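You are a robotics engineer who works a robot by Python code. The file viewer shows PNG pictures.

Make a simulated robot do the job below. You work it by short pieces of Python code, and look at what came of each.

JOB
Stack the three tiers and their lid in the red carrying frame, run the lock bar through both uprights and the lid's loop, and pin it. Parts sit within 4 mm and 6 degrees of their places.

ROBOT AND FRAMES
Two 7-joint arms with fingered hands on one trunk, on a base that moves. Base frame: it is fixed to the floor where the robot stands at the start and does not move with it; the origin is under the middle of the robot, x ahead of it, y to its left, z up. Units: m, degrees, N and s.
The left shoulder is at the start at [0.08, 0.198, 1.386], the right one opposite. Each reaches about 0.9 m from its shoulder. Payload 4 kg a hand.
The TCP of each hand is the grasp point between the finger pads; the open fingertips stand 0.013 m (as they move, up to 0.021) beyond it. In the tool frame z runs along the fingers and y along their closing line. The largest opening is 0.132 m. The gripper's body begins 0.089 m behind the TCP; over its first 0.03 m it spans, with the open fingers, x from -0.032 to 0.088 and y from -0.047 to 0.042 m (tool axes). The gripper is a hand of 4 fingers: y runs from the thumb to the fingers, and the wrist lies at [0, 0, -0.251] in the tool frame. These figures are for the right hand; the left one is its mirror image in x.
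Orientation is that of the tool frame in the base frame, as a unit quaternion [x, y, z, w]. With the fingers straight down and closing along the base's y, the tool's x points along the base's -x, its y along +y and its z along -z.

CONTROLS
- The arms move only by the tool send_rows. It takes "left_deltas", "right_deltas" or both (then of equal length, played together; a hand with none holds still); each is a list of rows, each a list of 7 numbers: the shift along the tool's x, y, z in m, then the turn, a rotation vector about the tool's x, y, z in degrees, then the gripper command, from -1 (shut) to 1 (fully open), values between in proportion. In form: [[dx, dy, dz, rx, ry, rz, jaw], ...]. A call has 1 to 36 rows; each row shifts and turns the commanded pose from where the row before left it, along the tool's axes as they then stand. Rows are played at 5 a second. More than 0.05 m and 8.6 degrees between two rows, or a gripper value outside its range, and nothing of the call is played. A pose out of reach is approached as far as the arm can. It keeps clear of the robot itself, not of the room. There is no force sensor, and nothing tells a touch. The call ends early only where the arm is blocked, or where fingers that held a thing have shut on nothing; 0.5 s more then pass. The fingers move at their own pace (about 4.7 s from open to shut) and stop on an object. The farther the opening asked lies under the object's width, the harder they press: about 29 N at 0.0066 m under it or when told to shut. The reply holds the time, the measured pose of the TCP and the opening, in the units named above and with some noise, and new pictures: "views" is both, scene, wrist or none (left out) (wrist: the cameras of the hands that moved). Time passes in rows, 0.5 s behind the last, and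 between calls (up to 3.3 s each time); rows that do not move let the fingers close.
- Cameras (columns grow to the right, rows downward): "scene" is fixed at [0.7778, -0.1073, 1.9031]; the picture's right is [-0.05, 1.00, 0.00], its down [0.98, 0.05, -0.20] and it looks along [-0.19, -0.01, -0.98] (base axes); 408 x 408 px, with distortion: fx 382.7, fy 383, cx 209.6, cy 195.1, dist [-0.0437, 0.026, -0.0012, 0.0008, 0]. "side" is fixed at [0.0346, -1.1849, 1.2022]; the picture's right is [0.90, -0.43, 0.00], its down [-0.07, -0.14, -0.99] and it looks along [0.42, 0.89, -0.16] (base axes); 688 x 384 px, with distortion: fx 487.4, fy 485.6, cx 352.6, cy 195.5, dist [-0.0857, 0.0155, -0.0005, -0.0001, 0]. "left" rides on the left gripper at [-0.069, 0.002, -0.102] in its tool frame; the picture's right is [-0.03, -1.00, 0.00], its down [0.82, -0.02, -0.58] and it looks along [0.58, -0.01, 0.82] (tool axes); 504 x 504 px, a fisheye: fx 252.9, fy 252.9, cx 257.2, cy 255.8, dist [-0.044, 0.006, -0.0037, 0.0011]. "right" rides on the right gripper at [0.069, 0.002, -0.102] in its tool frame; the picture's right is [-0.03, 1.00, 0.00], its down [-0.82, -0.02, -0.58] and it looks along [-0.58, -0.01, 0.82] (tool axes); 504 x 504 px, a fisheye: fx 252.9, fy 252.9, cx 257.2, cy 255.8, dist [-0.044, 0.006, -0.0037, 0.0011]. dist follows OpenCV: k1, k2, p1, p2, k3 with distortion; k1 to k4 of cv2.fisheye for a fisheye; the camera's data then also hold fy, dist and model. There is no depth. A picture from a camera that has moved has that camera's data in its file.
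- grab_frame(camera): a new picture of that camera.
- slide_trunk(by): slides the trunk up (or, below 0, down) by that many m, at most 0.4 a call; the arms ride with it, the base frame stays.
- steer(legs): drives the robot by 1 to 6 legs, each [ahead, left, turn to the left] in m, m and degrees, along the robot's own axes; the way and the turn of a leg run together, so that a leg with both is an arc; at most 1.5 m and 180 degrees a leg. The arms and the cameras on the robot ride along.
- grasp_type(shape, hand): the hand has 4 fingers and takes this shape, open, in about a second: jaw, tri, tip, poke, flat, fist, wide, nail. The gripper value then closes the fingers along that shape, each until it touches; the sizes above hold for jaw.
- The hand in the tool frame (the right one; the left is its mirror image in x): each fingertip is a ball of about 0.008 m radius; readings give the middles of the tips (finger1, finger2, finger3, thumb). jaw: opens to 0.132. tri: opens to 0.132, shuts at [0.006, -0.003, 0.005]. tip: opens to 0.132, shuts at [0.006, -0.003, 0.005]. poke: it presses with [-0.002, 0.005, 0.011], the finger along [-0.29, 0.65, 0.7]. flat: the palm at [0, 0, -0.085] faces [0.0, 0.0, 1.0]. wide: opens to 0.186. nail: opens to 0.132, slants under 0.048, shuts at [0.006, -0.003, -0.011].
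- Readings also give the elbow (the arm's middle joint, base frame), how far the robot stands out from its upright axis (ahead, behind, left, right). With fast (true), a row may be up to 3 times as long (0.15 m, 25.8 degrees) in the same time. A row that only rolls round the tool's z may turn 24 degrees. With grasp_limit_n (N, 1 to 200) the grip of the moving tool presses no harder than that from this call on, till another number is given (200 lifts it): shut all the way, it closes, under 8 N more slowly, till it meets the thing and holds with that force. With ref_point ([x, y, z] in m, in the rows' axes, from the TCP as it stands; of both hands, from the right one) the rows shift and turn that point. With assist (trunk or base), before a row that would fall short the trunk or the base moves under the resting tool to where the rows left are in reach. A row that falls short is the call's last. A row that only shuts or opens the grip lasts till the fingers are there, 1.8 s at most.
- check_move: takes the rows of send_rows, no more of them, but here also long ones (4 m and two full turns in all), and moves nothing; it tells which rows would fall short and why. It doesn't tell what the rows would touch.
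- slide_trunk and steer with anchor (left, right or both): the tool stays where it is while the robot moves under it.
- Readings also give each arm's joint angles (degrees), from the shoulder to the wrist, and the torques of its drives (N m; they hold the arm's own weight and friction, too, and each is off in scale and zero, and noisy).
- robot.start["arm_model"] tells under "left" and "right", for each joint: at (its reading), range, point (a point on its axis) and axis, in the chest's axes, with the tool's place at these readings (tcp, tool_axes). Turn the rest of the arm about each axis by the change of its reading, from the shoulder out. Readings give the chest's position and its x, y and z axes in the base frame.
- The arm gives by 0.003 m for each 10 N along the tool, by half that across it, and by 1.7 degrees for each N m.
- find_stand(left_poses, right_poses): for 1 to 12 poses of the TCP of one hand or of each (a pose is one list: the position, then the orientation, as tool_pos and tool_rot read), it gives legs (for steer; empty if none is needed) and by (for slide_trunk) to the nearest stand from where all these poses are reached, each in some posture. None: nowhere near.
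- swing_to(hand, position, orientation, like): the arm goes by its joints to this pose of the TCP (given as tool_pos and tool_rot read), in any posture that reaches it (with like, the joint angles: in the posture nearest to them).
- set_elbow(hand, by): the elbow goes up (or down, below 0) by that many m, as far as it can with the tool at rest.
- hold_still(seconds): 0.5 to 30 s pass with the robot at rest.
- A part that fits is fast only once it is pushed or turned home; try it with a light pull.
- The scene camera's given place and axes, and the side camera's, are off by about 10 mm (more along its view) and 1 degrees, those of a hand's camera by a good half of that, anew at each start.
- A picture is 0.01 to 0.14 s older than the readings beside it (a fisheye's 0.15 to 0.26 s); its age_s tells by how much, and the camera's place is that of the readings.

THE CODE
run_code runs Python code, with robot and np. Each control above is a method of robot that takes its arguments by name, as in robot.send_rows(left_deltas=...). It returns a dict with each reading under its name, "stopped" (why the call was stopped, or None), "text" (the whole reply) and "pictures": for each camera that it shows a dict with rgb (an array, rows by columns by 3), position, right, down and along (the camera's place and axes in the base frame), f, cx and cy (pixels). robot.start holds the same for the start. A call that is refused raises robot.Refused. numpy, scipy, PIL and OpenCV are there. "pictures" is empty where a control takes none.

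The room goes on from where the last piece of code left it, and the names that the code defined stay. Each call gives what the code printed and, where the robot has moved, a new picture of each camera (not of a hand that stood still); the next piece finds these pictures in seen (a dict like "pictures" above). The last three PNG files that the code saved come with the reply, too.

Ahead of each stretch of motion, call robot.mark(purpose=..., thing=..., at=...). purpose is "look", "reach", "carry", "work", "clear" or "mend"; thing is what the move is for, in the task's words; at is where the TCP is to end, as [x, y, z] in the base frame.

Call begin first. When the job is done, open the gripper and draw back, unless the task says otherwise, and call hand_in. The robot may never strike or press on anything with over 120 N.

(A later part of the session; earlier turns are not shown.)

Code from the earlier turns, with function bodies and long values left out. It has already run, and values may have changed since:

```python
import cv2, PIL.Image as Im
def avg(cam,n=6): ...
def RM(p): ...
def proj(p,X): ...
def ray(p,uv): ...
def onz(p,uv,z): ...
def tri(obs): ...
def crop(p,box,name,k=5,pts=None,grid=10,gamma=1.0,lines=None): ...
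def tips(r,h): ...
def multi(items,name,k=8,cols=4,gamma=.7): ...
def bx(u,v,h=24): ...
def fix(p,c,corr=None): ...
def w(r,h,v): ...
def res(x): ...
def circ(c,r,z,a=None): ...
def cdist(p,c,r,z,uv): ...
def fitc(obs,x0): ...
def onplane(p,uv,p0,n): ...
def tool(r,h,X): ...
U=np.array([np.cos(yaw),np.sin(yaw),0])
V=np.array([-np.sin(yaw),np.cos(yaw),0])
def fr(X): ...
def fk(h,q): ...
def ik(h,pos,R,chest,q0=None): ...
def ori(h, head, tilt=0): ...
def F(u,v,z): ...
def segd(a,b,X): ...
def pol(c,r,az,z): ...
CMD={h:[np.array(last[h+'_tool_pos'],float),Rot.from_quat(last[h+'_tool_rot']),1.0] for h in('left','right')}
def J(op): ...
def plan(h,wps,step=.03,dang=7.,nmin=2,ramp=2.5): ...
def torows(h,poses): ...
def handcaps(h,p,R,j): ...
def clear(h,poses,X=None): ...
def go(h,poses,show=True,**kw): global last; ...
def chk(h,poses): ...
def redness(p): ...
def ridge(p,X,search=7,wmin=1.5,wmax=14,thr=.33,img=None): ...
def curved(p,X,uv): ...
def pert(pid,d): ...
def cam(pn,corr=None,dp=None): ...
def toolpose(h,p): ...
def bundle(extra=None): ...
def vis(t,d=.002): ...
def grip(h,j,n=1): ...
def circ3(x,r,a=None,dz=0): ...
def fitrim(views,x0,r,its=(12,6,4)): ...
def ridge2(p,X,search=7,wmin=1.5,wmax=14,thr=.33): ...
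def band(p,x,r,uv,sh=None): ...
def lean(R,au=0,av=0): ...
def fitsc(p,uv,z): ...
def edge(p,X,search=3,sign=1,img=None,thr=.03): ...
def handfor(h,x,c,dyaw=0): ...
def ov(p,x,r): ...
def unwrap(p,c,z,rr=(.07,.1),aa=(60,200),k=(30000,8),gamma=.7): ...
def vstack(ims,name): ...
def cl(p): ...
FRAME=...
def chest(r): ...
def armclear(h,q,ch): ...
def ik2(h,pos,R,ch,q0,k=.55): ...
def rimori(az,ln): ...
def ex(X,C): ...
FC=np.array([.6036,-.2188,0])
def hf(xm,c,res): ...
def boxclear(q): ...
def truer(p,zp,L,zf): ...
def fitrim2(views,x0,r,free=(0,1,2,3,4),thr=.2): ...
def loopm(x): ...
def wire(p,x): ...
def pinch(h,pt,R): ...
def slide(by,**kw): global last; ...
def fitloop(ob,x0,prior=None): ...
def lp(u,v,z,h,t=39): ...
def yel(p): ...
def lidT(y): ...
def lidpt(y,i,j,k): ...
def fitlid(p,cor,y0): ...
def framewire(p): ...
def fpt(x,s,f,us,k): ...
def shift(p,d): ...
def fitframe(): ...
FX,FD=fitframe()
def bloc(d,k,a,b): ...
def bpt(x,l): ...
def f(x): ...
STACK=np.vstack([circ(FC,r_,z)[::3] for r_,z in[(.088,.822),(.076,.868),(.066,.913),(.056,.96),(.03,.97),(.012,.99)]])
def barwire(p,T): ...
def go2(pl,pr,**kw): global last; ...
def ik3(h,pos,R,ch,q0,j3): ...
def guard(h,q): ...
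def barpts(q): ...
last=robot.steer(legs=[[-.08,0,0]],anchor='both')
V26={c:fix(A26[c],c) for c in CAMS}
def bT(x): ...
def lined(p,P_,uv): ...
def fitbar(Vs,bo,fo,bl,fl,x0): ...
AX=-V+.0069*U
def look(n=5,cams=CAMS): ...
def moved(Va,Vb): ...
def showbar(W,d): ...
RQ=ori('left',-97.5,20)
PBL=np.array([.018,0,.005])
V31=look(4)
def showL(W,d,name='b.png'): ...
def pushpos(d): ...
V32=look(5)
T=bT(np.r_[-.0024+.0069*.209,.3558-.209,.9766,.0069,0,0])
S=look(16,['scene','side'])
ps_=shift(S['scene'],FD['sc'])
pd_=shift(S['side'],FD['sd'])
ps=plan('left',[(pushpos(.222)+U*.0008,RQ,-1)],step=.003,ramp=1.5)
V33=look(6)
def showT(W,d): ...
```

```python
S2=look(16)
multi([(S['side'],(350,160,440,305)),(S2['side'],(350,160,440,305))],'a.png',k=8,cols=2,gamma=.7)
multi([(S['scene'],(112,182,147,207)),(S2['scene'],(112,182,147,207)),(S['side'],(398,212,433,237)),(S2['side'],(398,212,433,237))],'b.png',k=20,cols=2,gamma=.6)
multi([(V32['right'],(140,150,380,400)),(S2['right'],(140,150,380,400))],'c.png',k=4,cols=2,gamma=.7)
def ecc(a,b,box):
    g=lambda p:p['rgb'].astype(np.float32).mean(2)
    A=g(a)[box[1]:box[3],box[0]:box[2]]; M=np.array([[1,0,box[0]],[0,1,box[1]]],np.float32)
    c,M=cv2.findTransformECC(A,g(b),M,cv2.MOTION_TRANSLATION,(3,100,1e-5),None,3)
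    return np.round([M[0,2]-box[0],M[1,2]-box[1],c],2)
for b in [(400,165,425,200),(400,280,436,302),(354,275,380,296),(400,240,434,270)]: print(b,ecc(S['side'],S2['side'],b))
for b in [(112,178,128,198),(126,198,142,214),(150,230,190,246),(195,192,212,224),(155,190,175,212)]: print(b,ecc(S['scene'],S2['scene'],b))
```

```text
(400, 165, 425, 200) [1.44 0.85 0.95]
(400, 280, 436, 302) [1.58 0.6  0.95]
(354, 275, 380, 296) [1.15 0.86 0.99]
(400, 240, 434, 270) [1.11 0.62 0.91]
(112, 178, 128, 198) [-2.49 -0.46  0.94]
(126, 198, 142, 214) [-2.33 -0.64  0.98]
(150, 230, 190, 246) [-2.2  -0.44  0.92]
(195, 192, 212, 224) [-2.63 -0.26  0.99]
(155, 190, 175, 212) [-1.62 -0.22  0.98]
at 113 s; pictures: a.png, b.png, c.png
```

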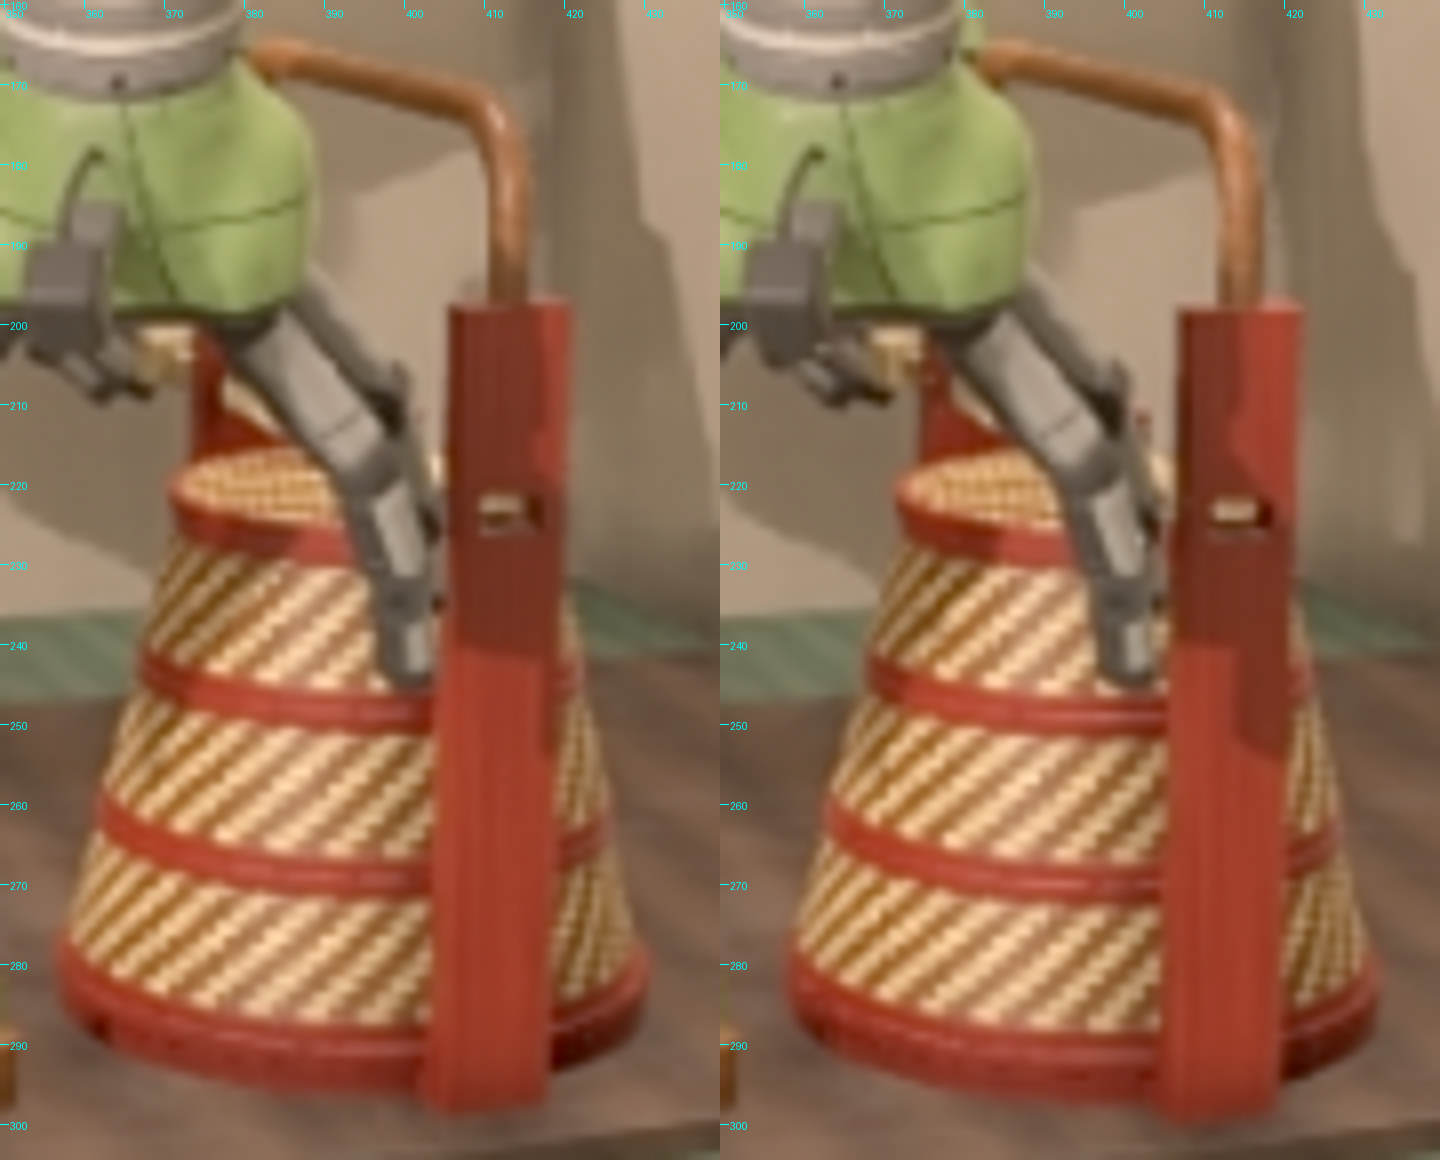

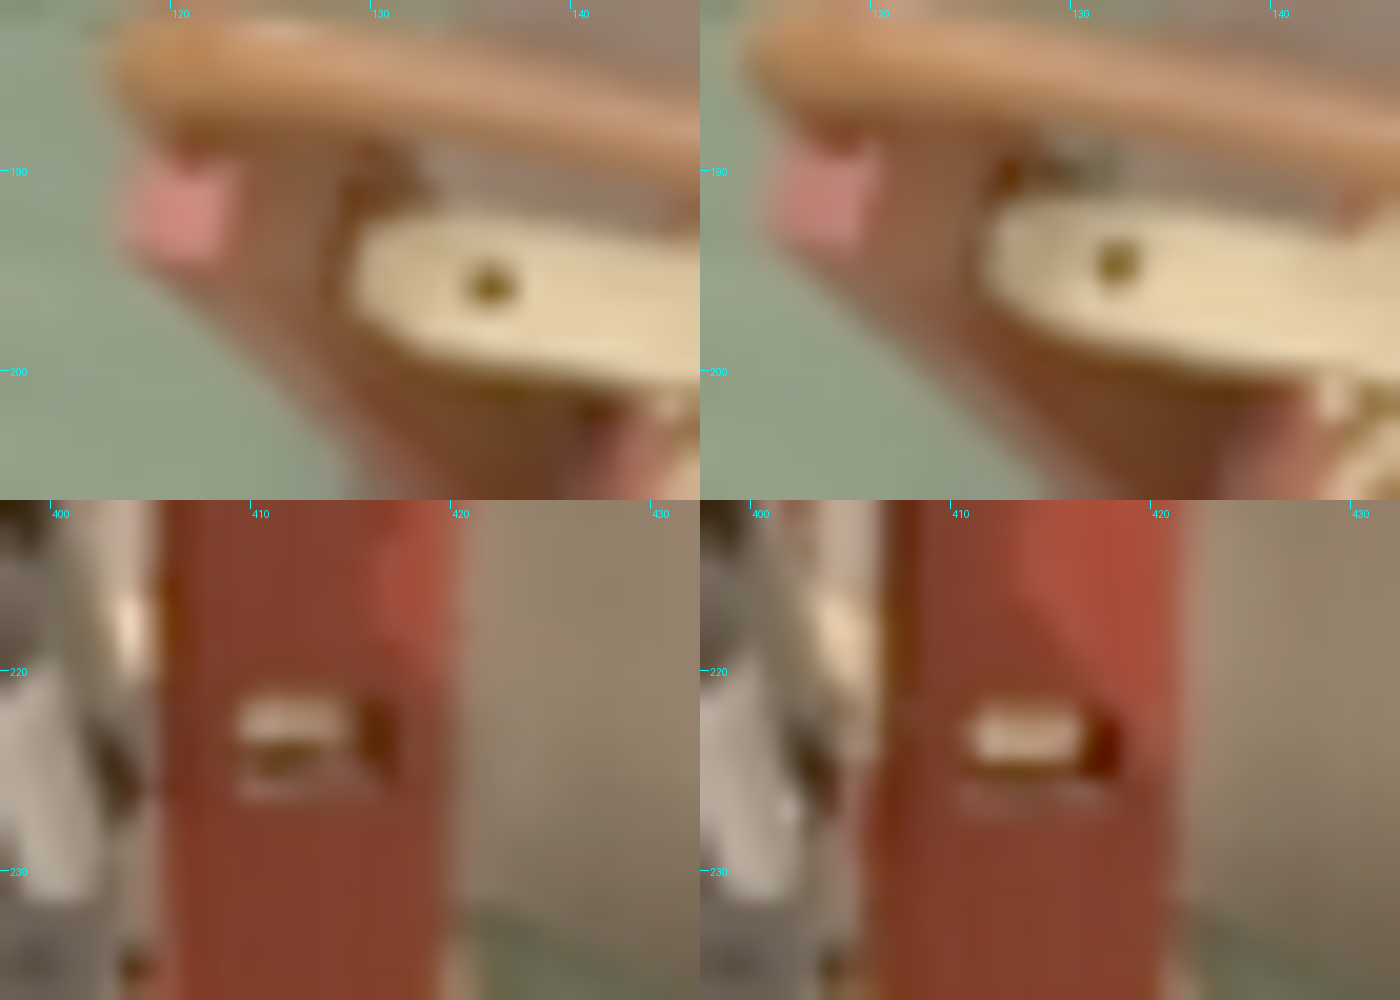

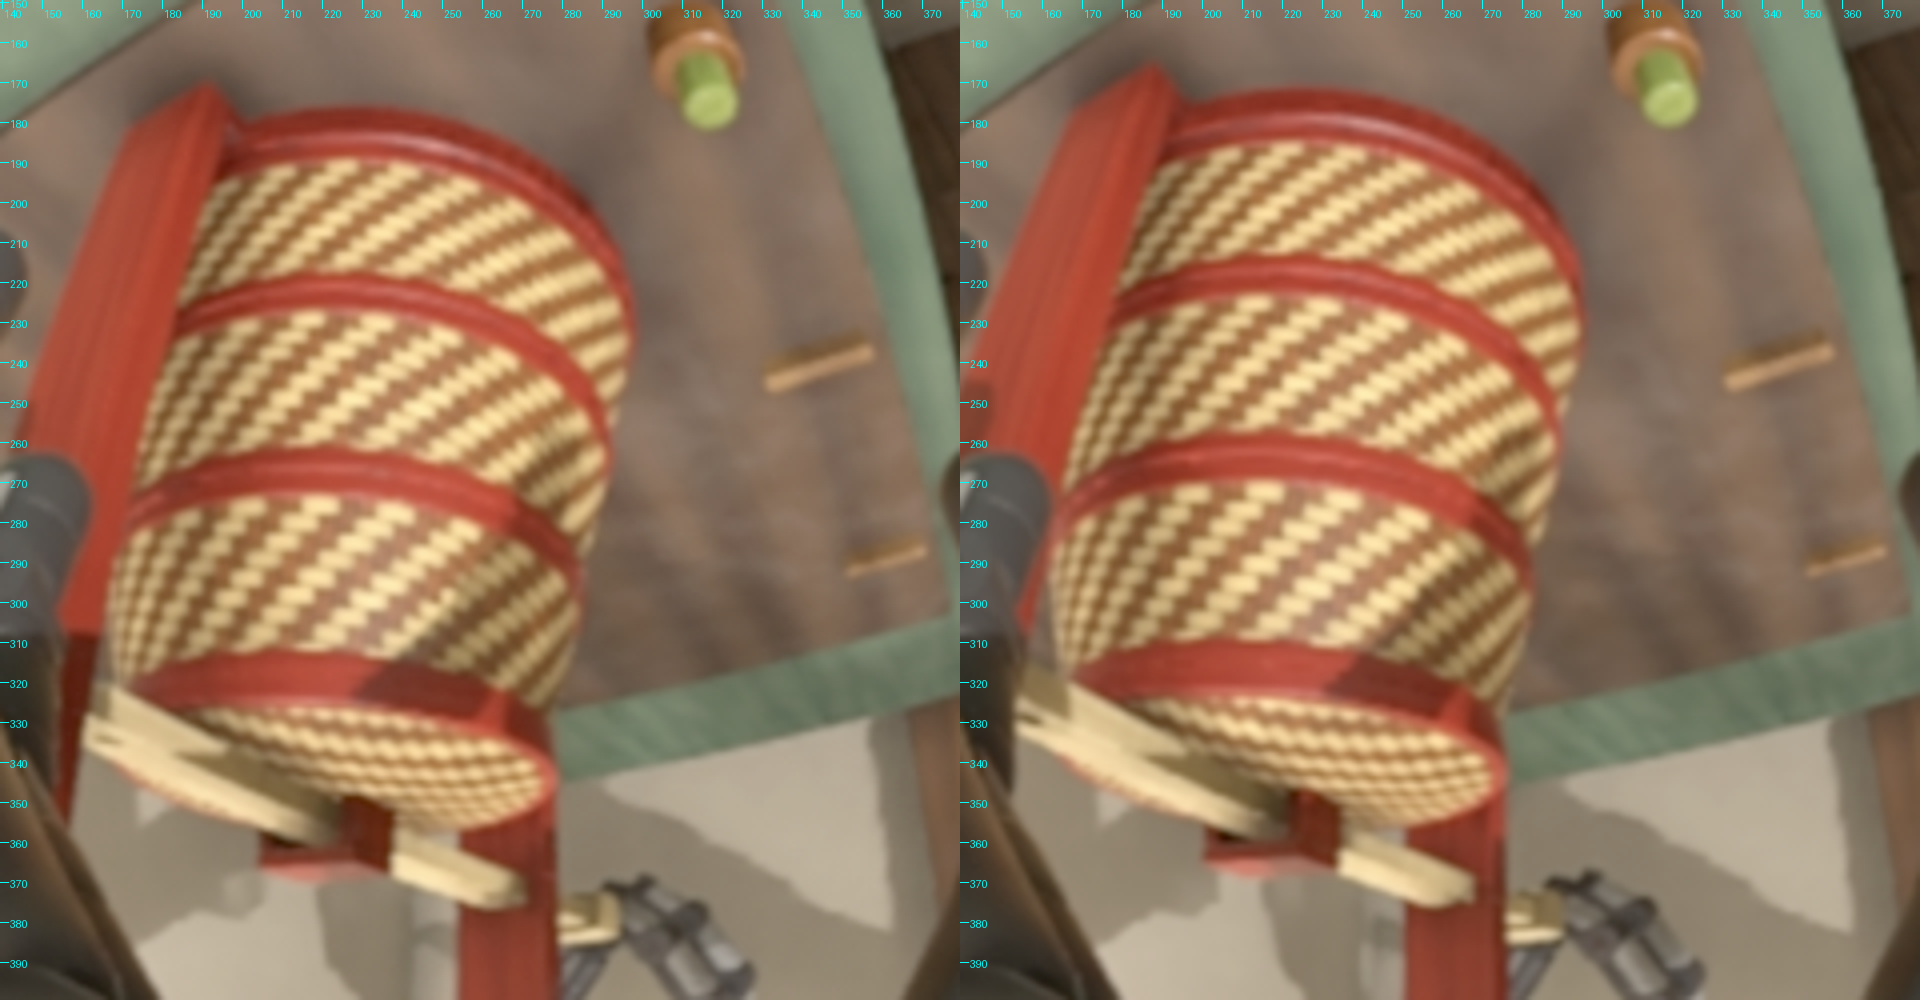

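```python
for px,z,dp in [((120,188),1.06,(-2.49,-.46)),((134,206),.84,(-2.33,-.64)),((170,238),.82,(-2.2,-.44)),((203,205),1.03,(-2.63,-.26))]:
    print((fr(onz(ps_,np.add(px,dp),z))-fr(onz(ps_,px,z))).round(4))
print('hole',fr(onz(ps_,(132.3,194.7),.978)),'head outer',fr(onz(ps_,(226.3,211.3),.9845)))
L=S2['left']
multi([(L,(215,255,285,335)),(V32['left'],(215,255,285,335))],'a.png',k=12,cols=2,gamma=.7)
for px in [(227,298.5),(271.5,299.5),(228,309.5),(270.5,310.5)]: print(fr(onz(L,px,.9845)).round(4))
print(fr(tips(last,'left')).round(4))
```

```text
[[ 0.     -0.0058  0.    ]]
[[-0.0005 -0.0069  0.    ]]
[[-0.     -0.0064  0.    ]]
[[ 0.0005 -0.0061  0.    ]]
hole [[ 0.0019 -0.0821  0.978 ]] head outer [[-0.0001  0.1536  0.9845]]
[[-0.0138  0.1484  0.9845]]
[[0.0126 0.1489 0.9845]]
[[-0.0145  0.1302  0.9845]]
[[0.0135 0.1307 0.9845]]
[[-0.0088  0.193   0.9652]
 [-0.0069  0.1592  0.9784]
 [ 0.0067  0.1592  0.9779]
 [ 0.0043  0.1935  0.9651]]
at 113 s; pictures: a.png
```

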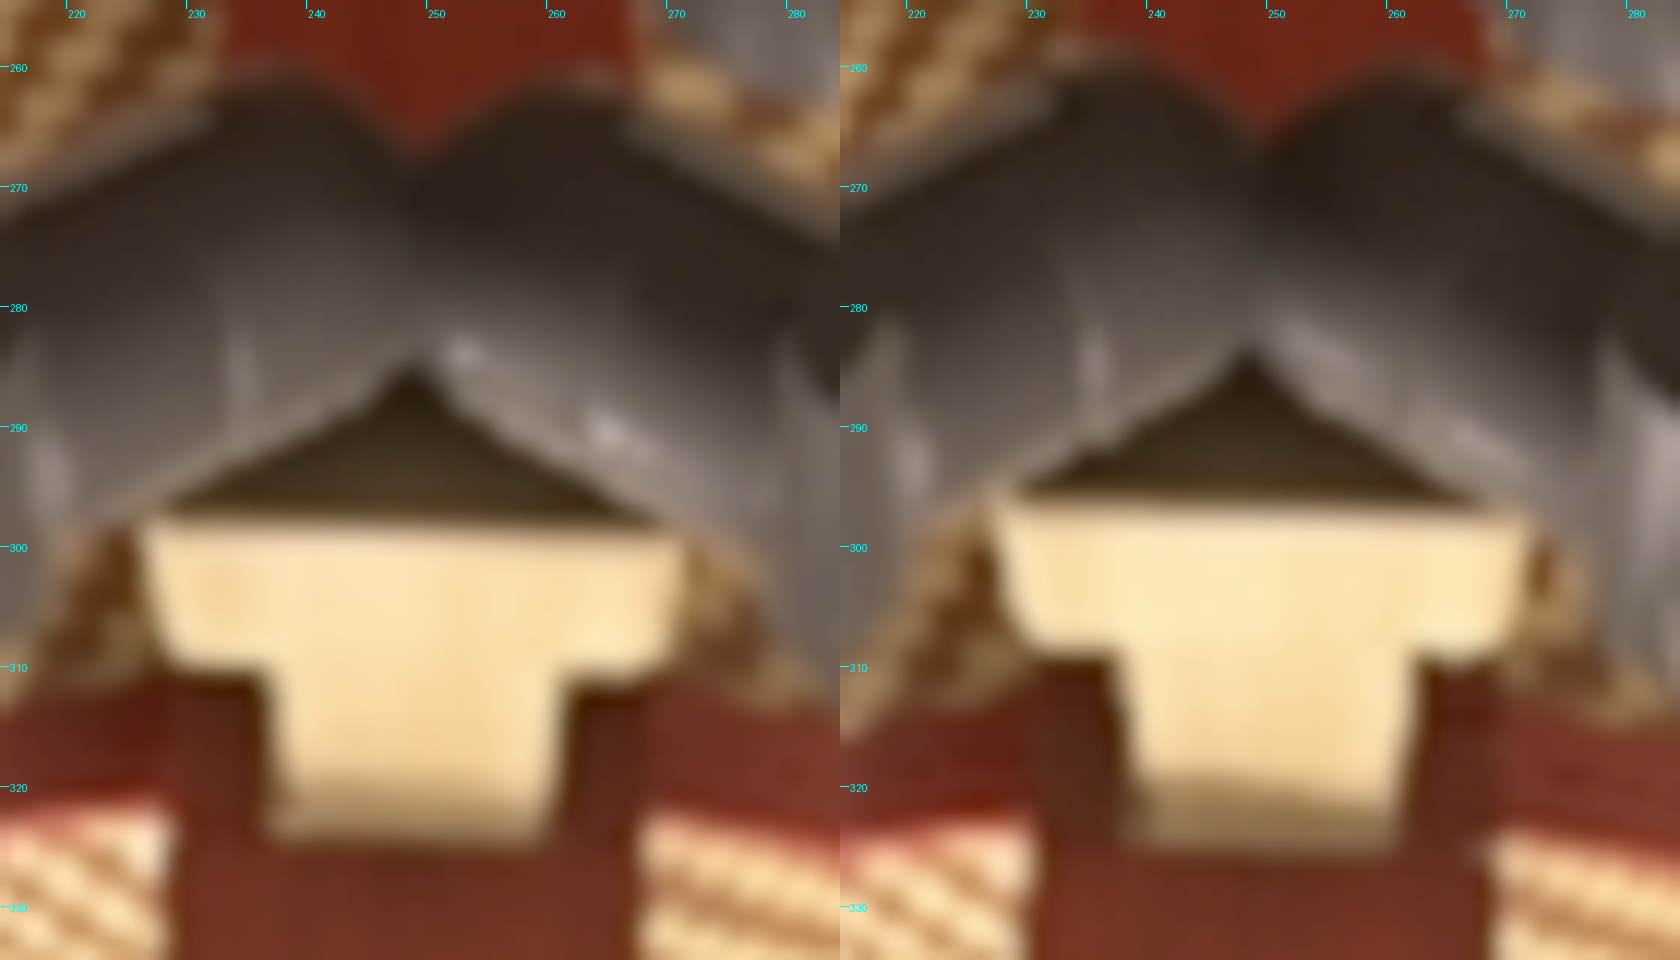

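```python
FC0=FC.copy(); FC=FC0-.0063*V
FRAME=FRAME-.0063*V; STACK=STACK-.0063*V
g_=F(-.0006,.1545,.9772)-RQ.apply(PBL)
robot.mark(purpose='mend',thing='lock bar',at=list(map(float,g_)))
p1=CMD['left'][0]-AX*.0045
go('left',[(p1,RQ,-1.),(p1,RQ,J(.038))],show=False)
print(last['left_opening'])
ps=plan('left',[(g_,RQ,None)],step=.008,ramp=1.5)
go('left',ps)
V34=look(10)
print(fr(tips(last,'left')).round(4))
L=V34['left']
multi([(L,(195,245,305,335)),(V34['side'],(385,205,435,240)),(V34['scene'],(110,178,235,222)),(V34['right'],(140,300,260,385))],'a.png',k=8,cols=2,gamma=.7)
print(ecc(S2['scene'],V34['scene'],(112,178,128,198)))
```

```text
0.0406
left t 115.0 pos [0.6251, -0.0534, 0.9755] err mm [-0.4  0.  -0.2] deg [ 0.   -0.07  0.1 ] open 0.0383 
 q [5.1, -7.9, 45.2, 74.1, 149.6, 135.9, -34.9] tq [-0.2, 10.26, 11.67, 6.35, 0.53, 0.07, -0.05] chest [0.0999, -0.005, 1.4134] 
 tips [[-0.018, 0.0269, 0.0046], [0.0181, 0.0275, 0.0045], [0.0181, -0.0267, 0.0051], [-0.0187, -0.0268, 0.005]]
[[-0.0281  0.1882  0.965 ]
 [-0.0285  0.1543  0.9774]
 [ 0.0257  0.1545  0.9769]
 [ 0.0256  0.1891  0.9644]]
[-0.15  0.04  0.99]
at 115 s; pictures: scene, left, side, a.png
```

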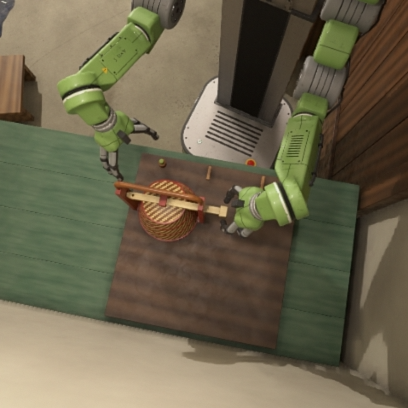

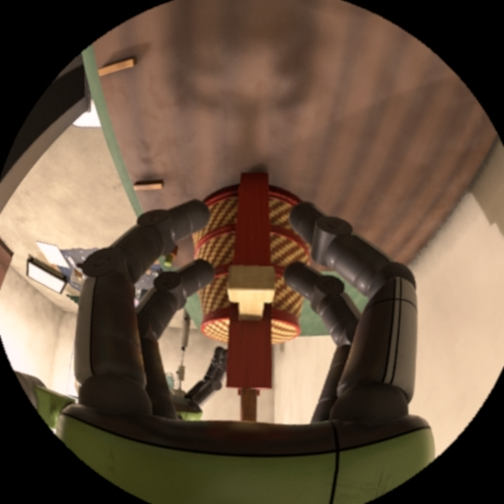

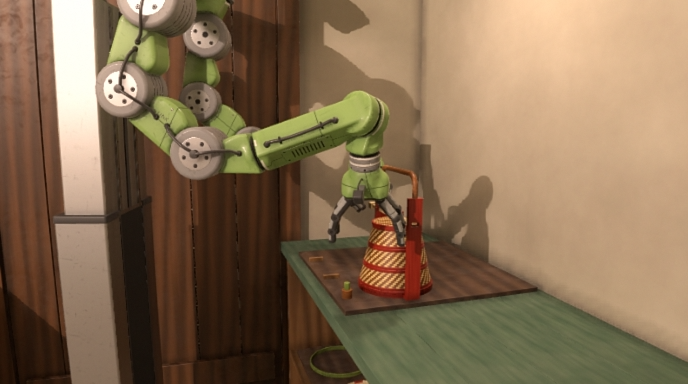

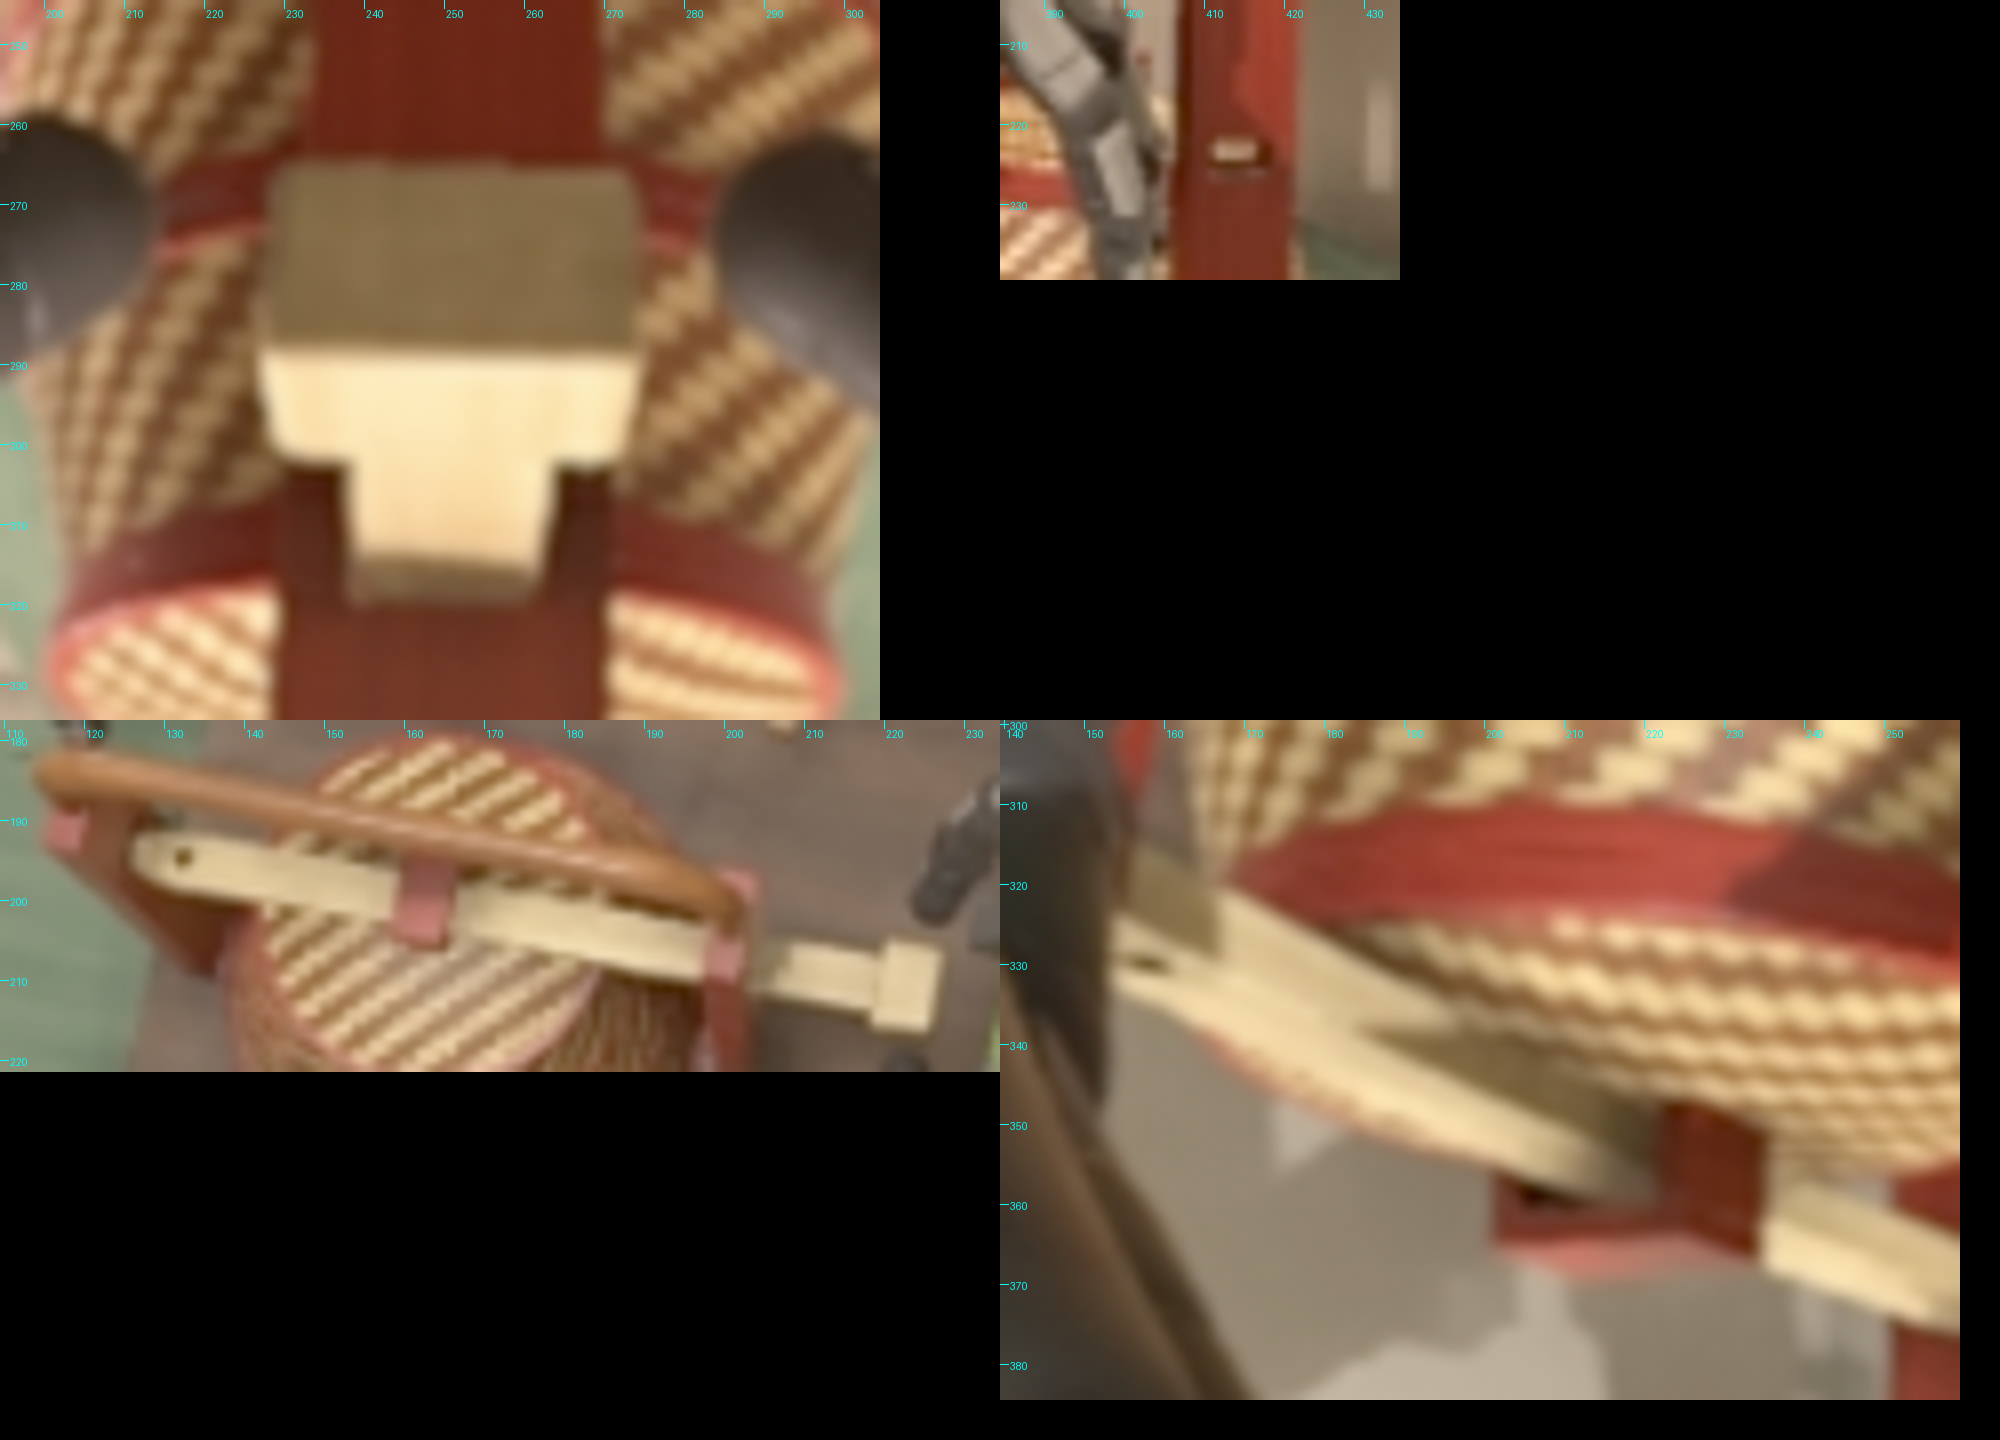

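```python
psc=shift(V34['scene'],FD['sc'])
print(proj(L,tips(last,'left')))
for vv in(.1585,.1605):
  for px in [(226.6,288.3),(274.8,289.2),(228.3,265),(273.5,266.3)]: print(vv,fr(onplane(L,px,F(0,vv,0),V)).round(4))
for px in [(238,319.5),(261.5,320)]: print(fr(onplane(L,px,F(0,.103,0),V)).round(4))
T=bT(np.r_[-.0006,.1438,.9772,.0069,0,0])
multi([(L,(195,160,305,400),None,barwire(L,T)+framewire(L)),(V34['right'],(200,330,320,420),None,barwire(V34['right'],T)+framewire(V34['right']))],'a.png',k=6,cols=2,gamma=.7)
multi([(W['right'],(230,350,320,400)) for W in (V31,V32,S2,V34)],'b.png',k=10,cols=2,gamma=.7)
```

```text
[[195.2987 222.9792]
 [201.2661 278.7657]
 [296.4714 280.875 ]
 [305.9007 224.3674]]
0.1585 [[-0.0131  0.1585  0.9847]]
0.1585 [[0.0127 0.1585 0.9844]]
0.1585 [[-0.0132  0.1585  0.9701]]
0.1585 [[0.0123 0.1585 0.9701]]
0.1605 [[-0.0128  0.1605  0.9857]]
0.1605 [[0.0125 0.1605 0.9854]]
0.1605 [[-0.013   0.1605  0.9713]]
0.1605 [[0.0121 0.1605 0.9713]]
[[-0.0089  0.103   0.9832]]
[[0.0083 0.103  0.983 ]]
at 115 s; pictures: a.png, b.png
```

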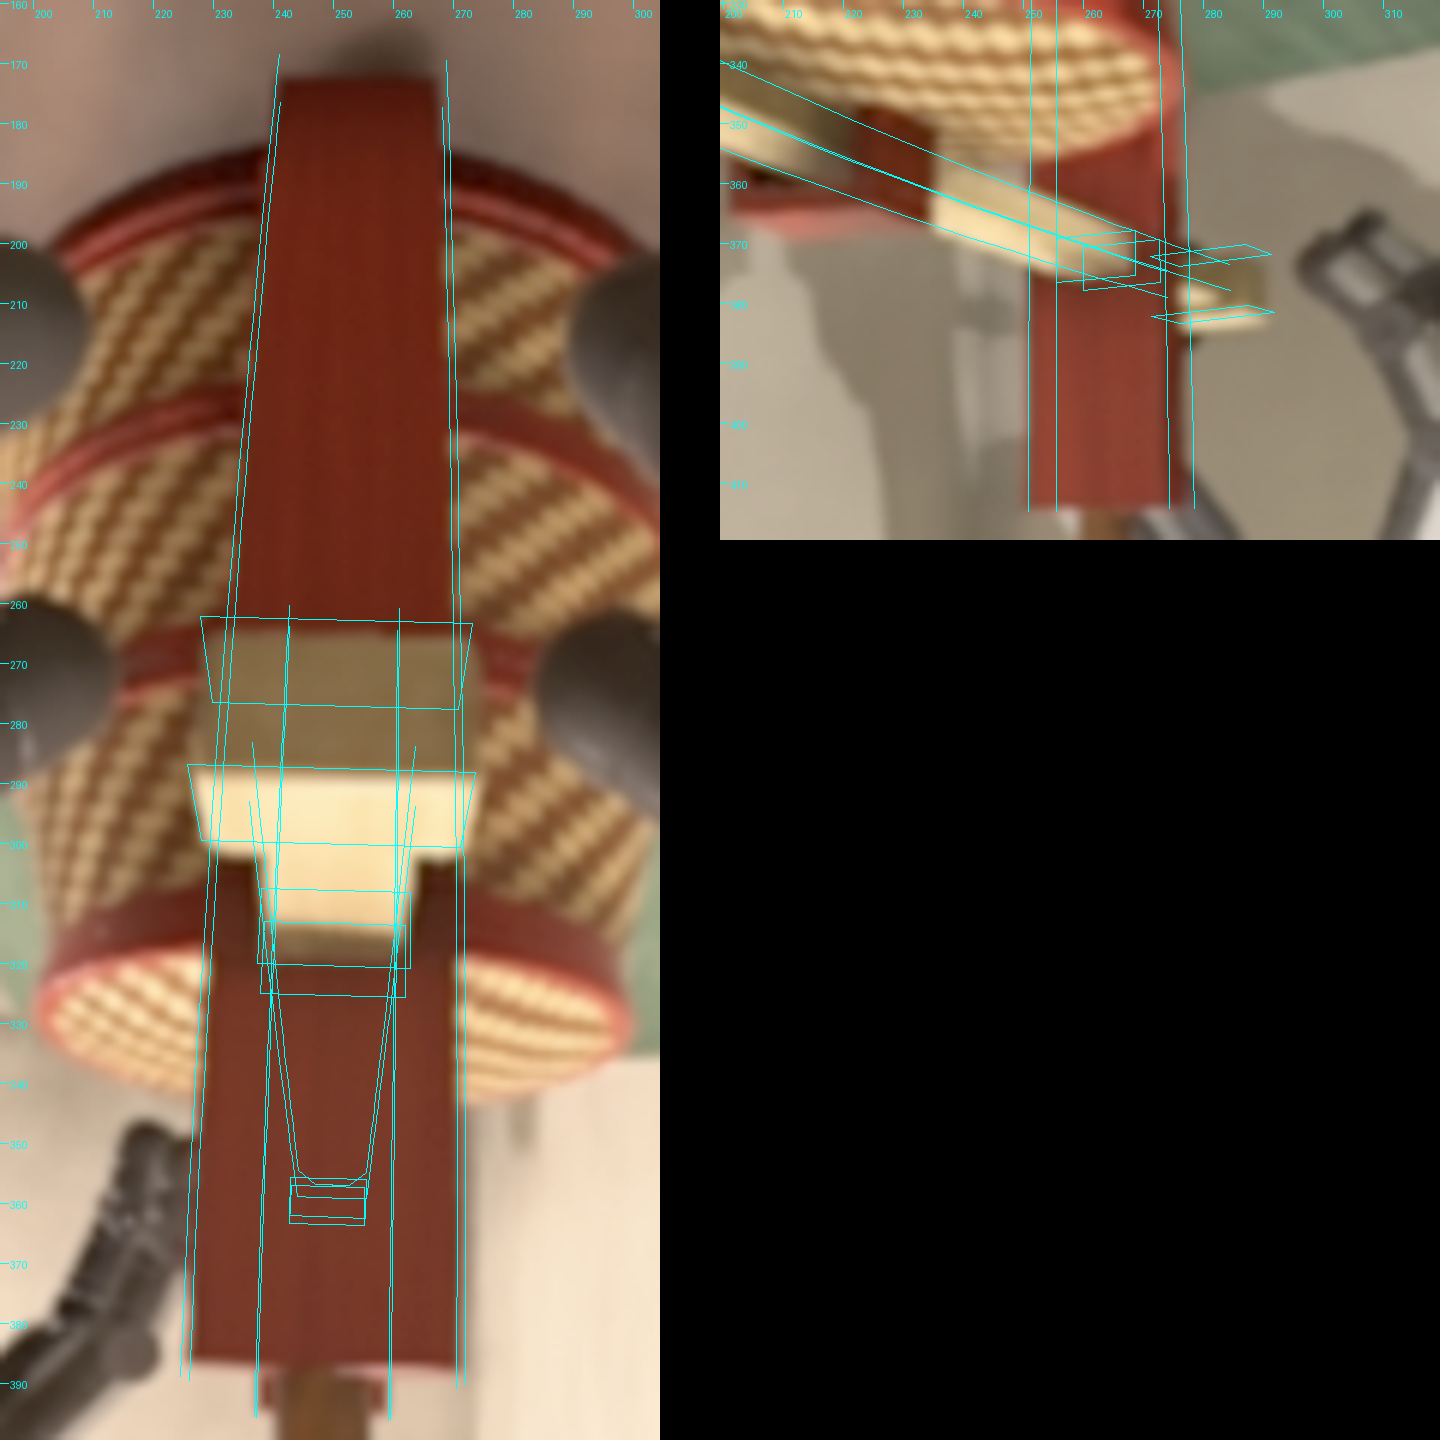

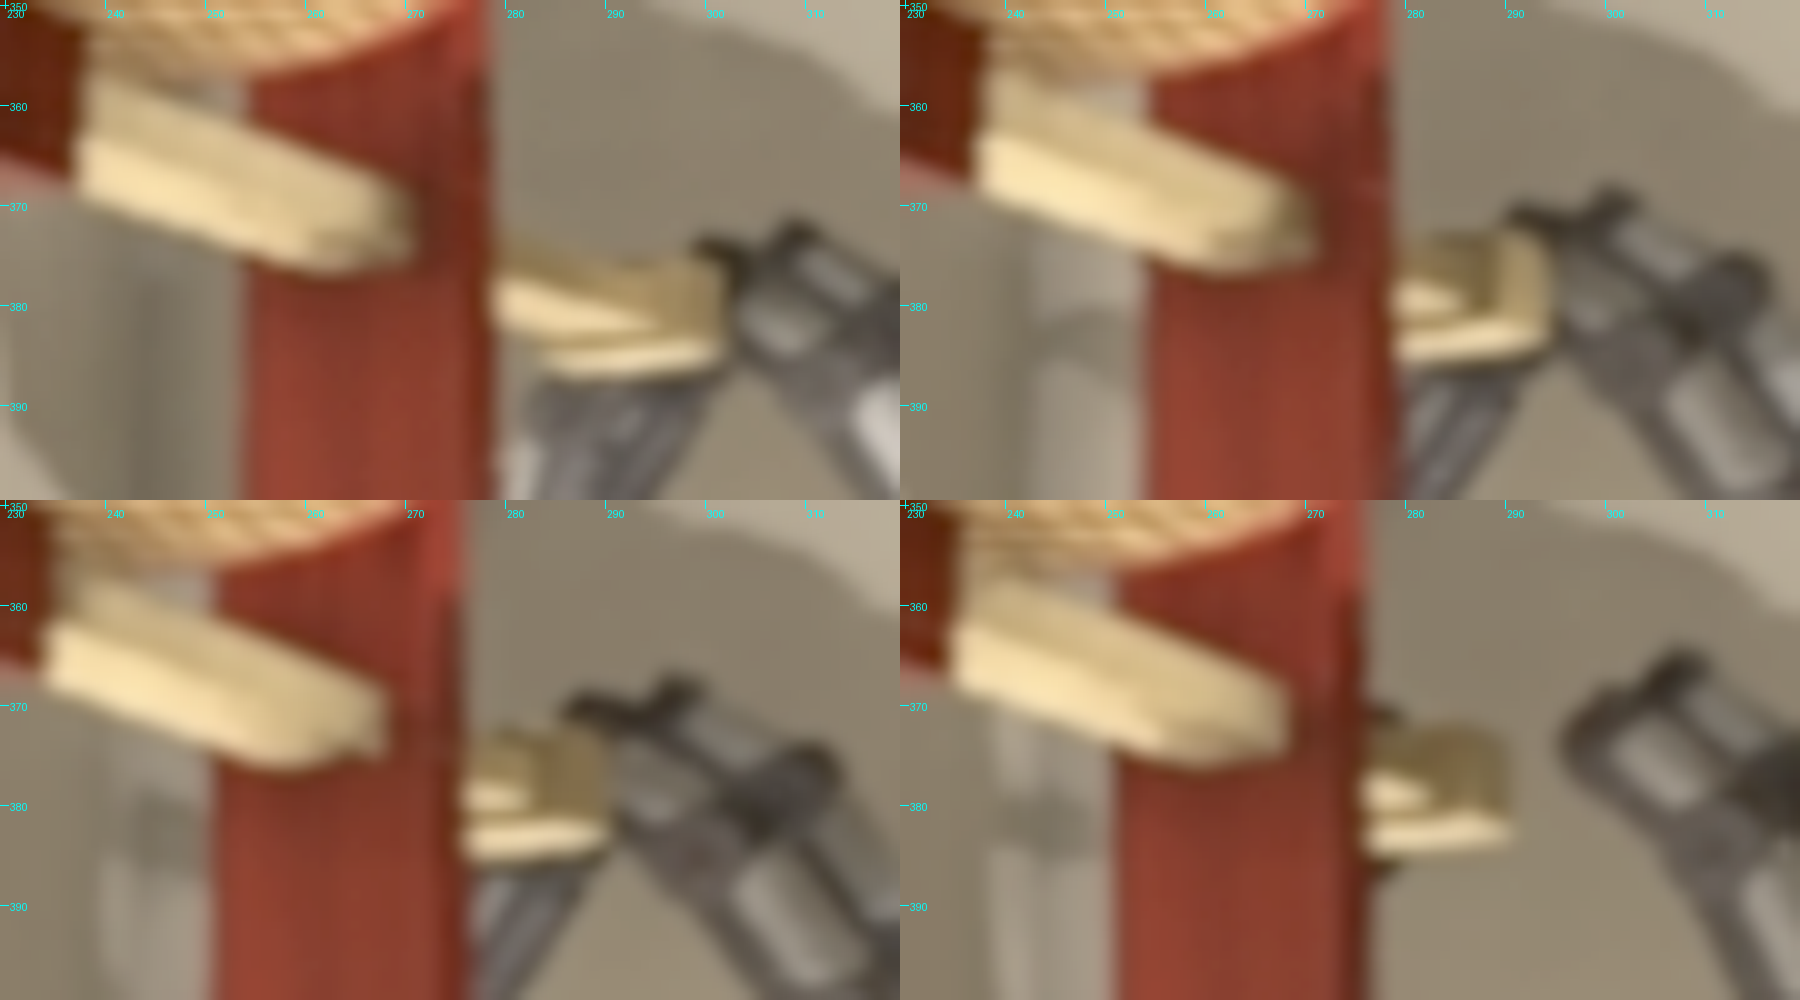

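```python
g2=g_+U*.0007+[0,0,.0017]+AX*.001
go('left',[(g2,RQ,J(.033)),(g2,RQ,J(.017))],grasp_limit_n=10)
V35=look(12)
print(fr(tips(last,'left')).round(4))
def cmp(Wa,Wb):
    multi([(Wa['left'],(210,255,290,330)),(Wb['left'],(210,255,290,330)),(Wa['right'],(145,305,245,375)),(Wb['right'],(145,305,245,375))],'a.png',k=8,cols=2,gamma=.7)
    multi([(Wa['scene'],(107,182,142,207)),(Wb['scene'],(107,182,142,207)),(Wa['side'],(398,212,433,237)),(Wb['side'],(398,212,433,237))],'b.png',k=20,cols=2,gamma=.6)
    print('frame',ecc(Wa['scene'],Wb['scene'],(108,178,123,198)),ecc(Wa['scene'],Wb['scene'],(192,188,208,202)),ecc(Wa['side'],Wb['side'],(400,165,425,200)))
    try: print('bar in right cam',ecc(Wa['right'],Wb['right'],(155,324,164,338)),'lid',ecc(Wa['right'],Wb['right'],(190,300,260,330)))
    except Exception as e: print('ecc fail')
cmp(V34,V35)
```

```text
left t 116.5 pos [0.6256, -0.0547, 0.9768] err mm [-0.5 -0.2 -0.6] deg [-0.16 -0.09 -0.05] open 0.0203 
 q [5.0, -7.6, 45.2, 73.9, 149.6, 136.0, -34.8] tq [-0.36, 9.93, 11.93, 6.4, 0.46, 0.16, -0.08] chest [0.1, -0.0049, 1.4134] 
 tips [[-0.0183, 0.005, -0.0002], [0.0188, 0.0181, 0.005], [0.0182, -0.0183, 0.0048], [-0.0192, -0.0101, 0.0017]]
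[[-0.0055  0.1891  0.9707]
 [-0.0185  0.1524  0.9785]
 [ 0.0179  0.1532  0.9786]
 [ 0.0096  0.1894  0.9686]]
frame [-0.02  0.04  0.99] [ 0.09 -0.04  0.99] [ 0.01 -0.12  1.  ]
bar in right cam [0.13 0.04 0.99] lid [ 0.02 -0.05  1.  ]
at 117 s; pictures: scene, left, side, a.png, b.png
```

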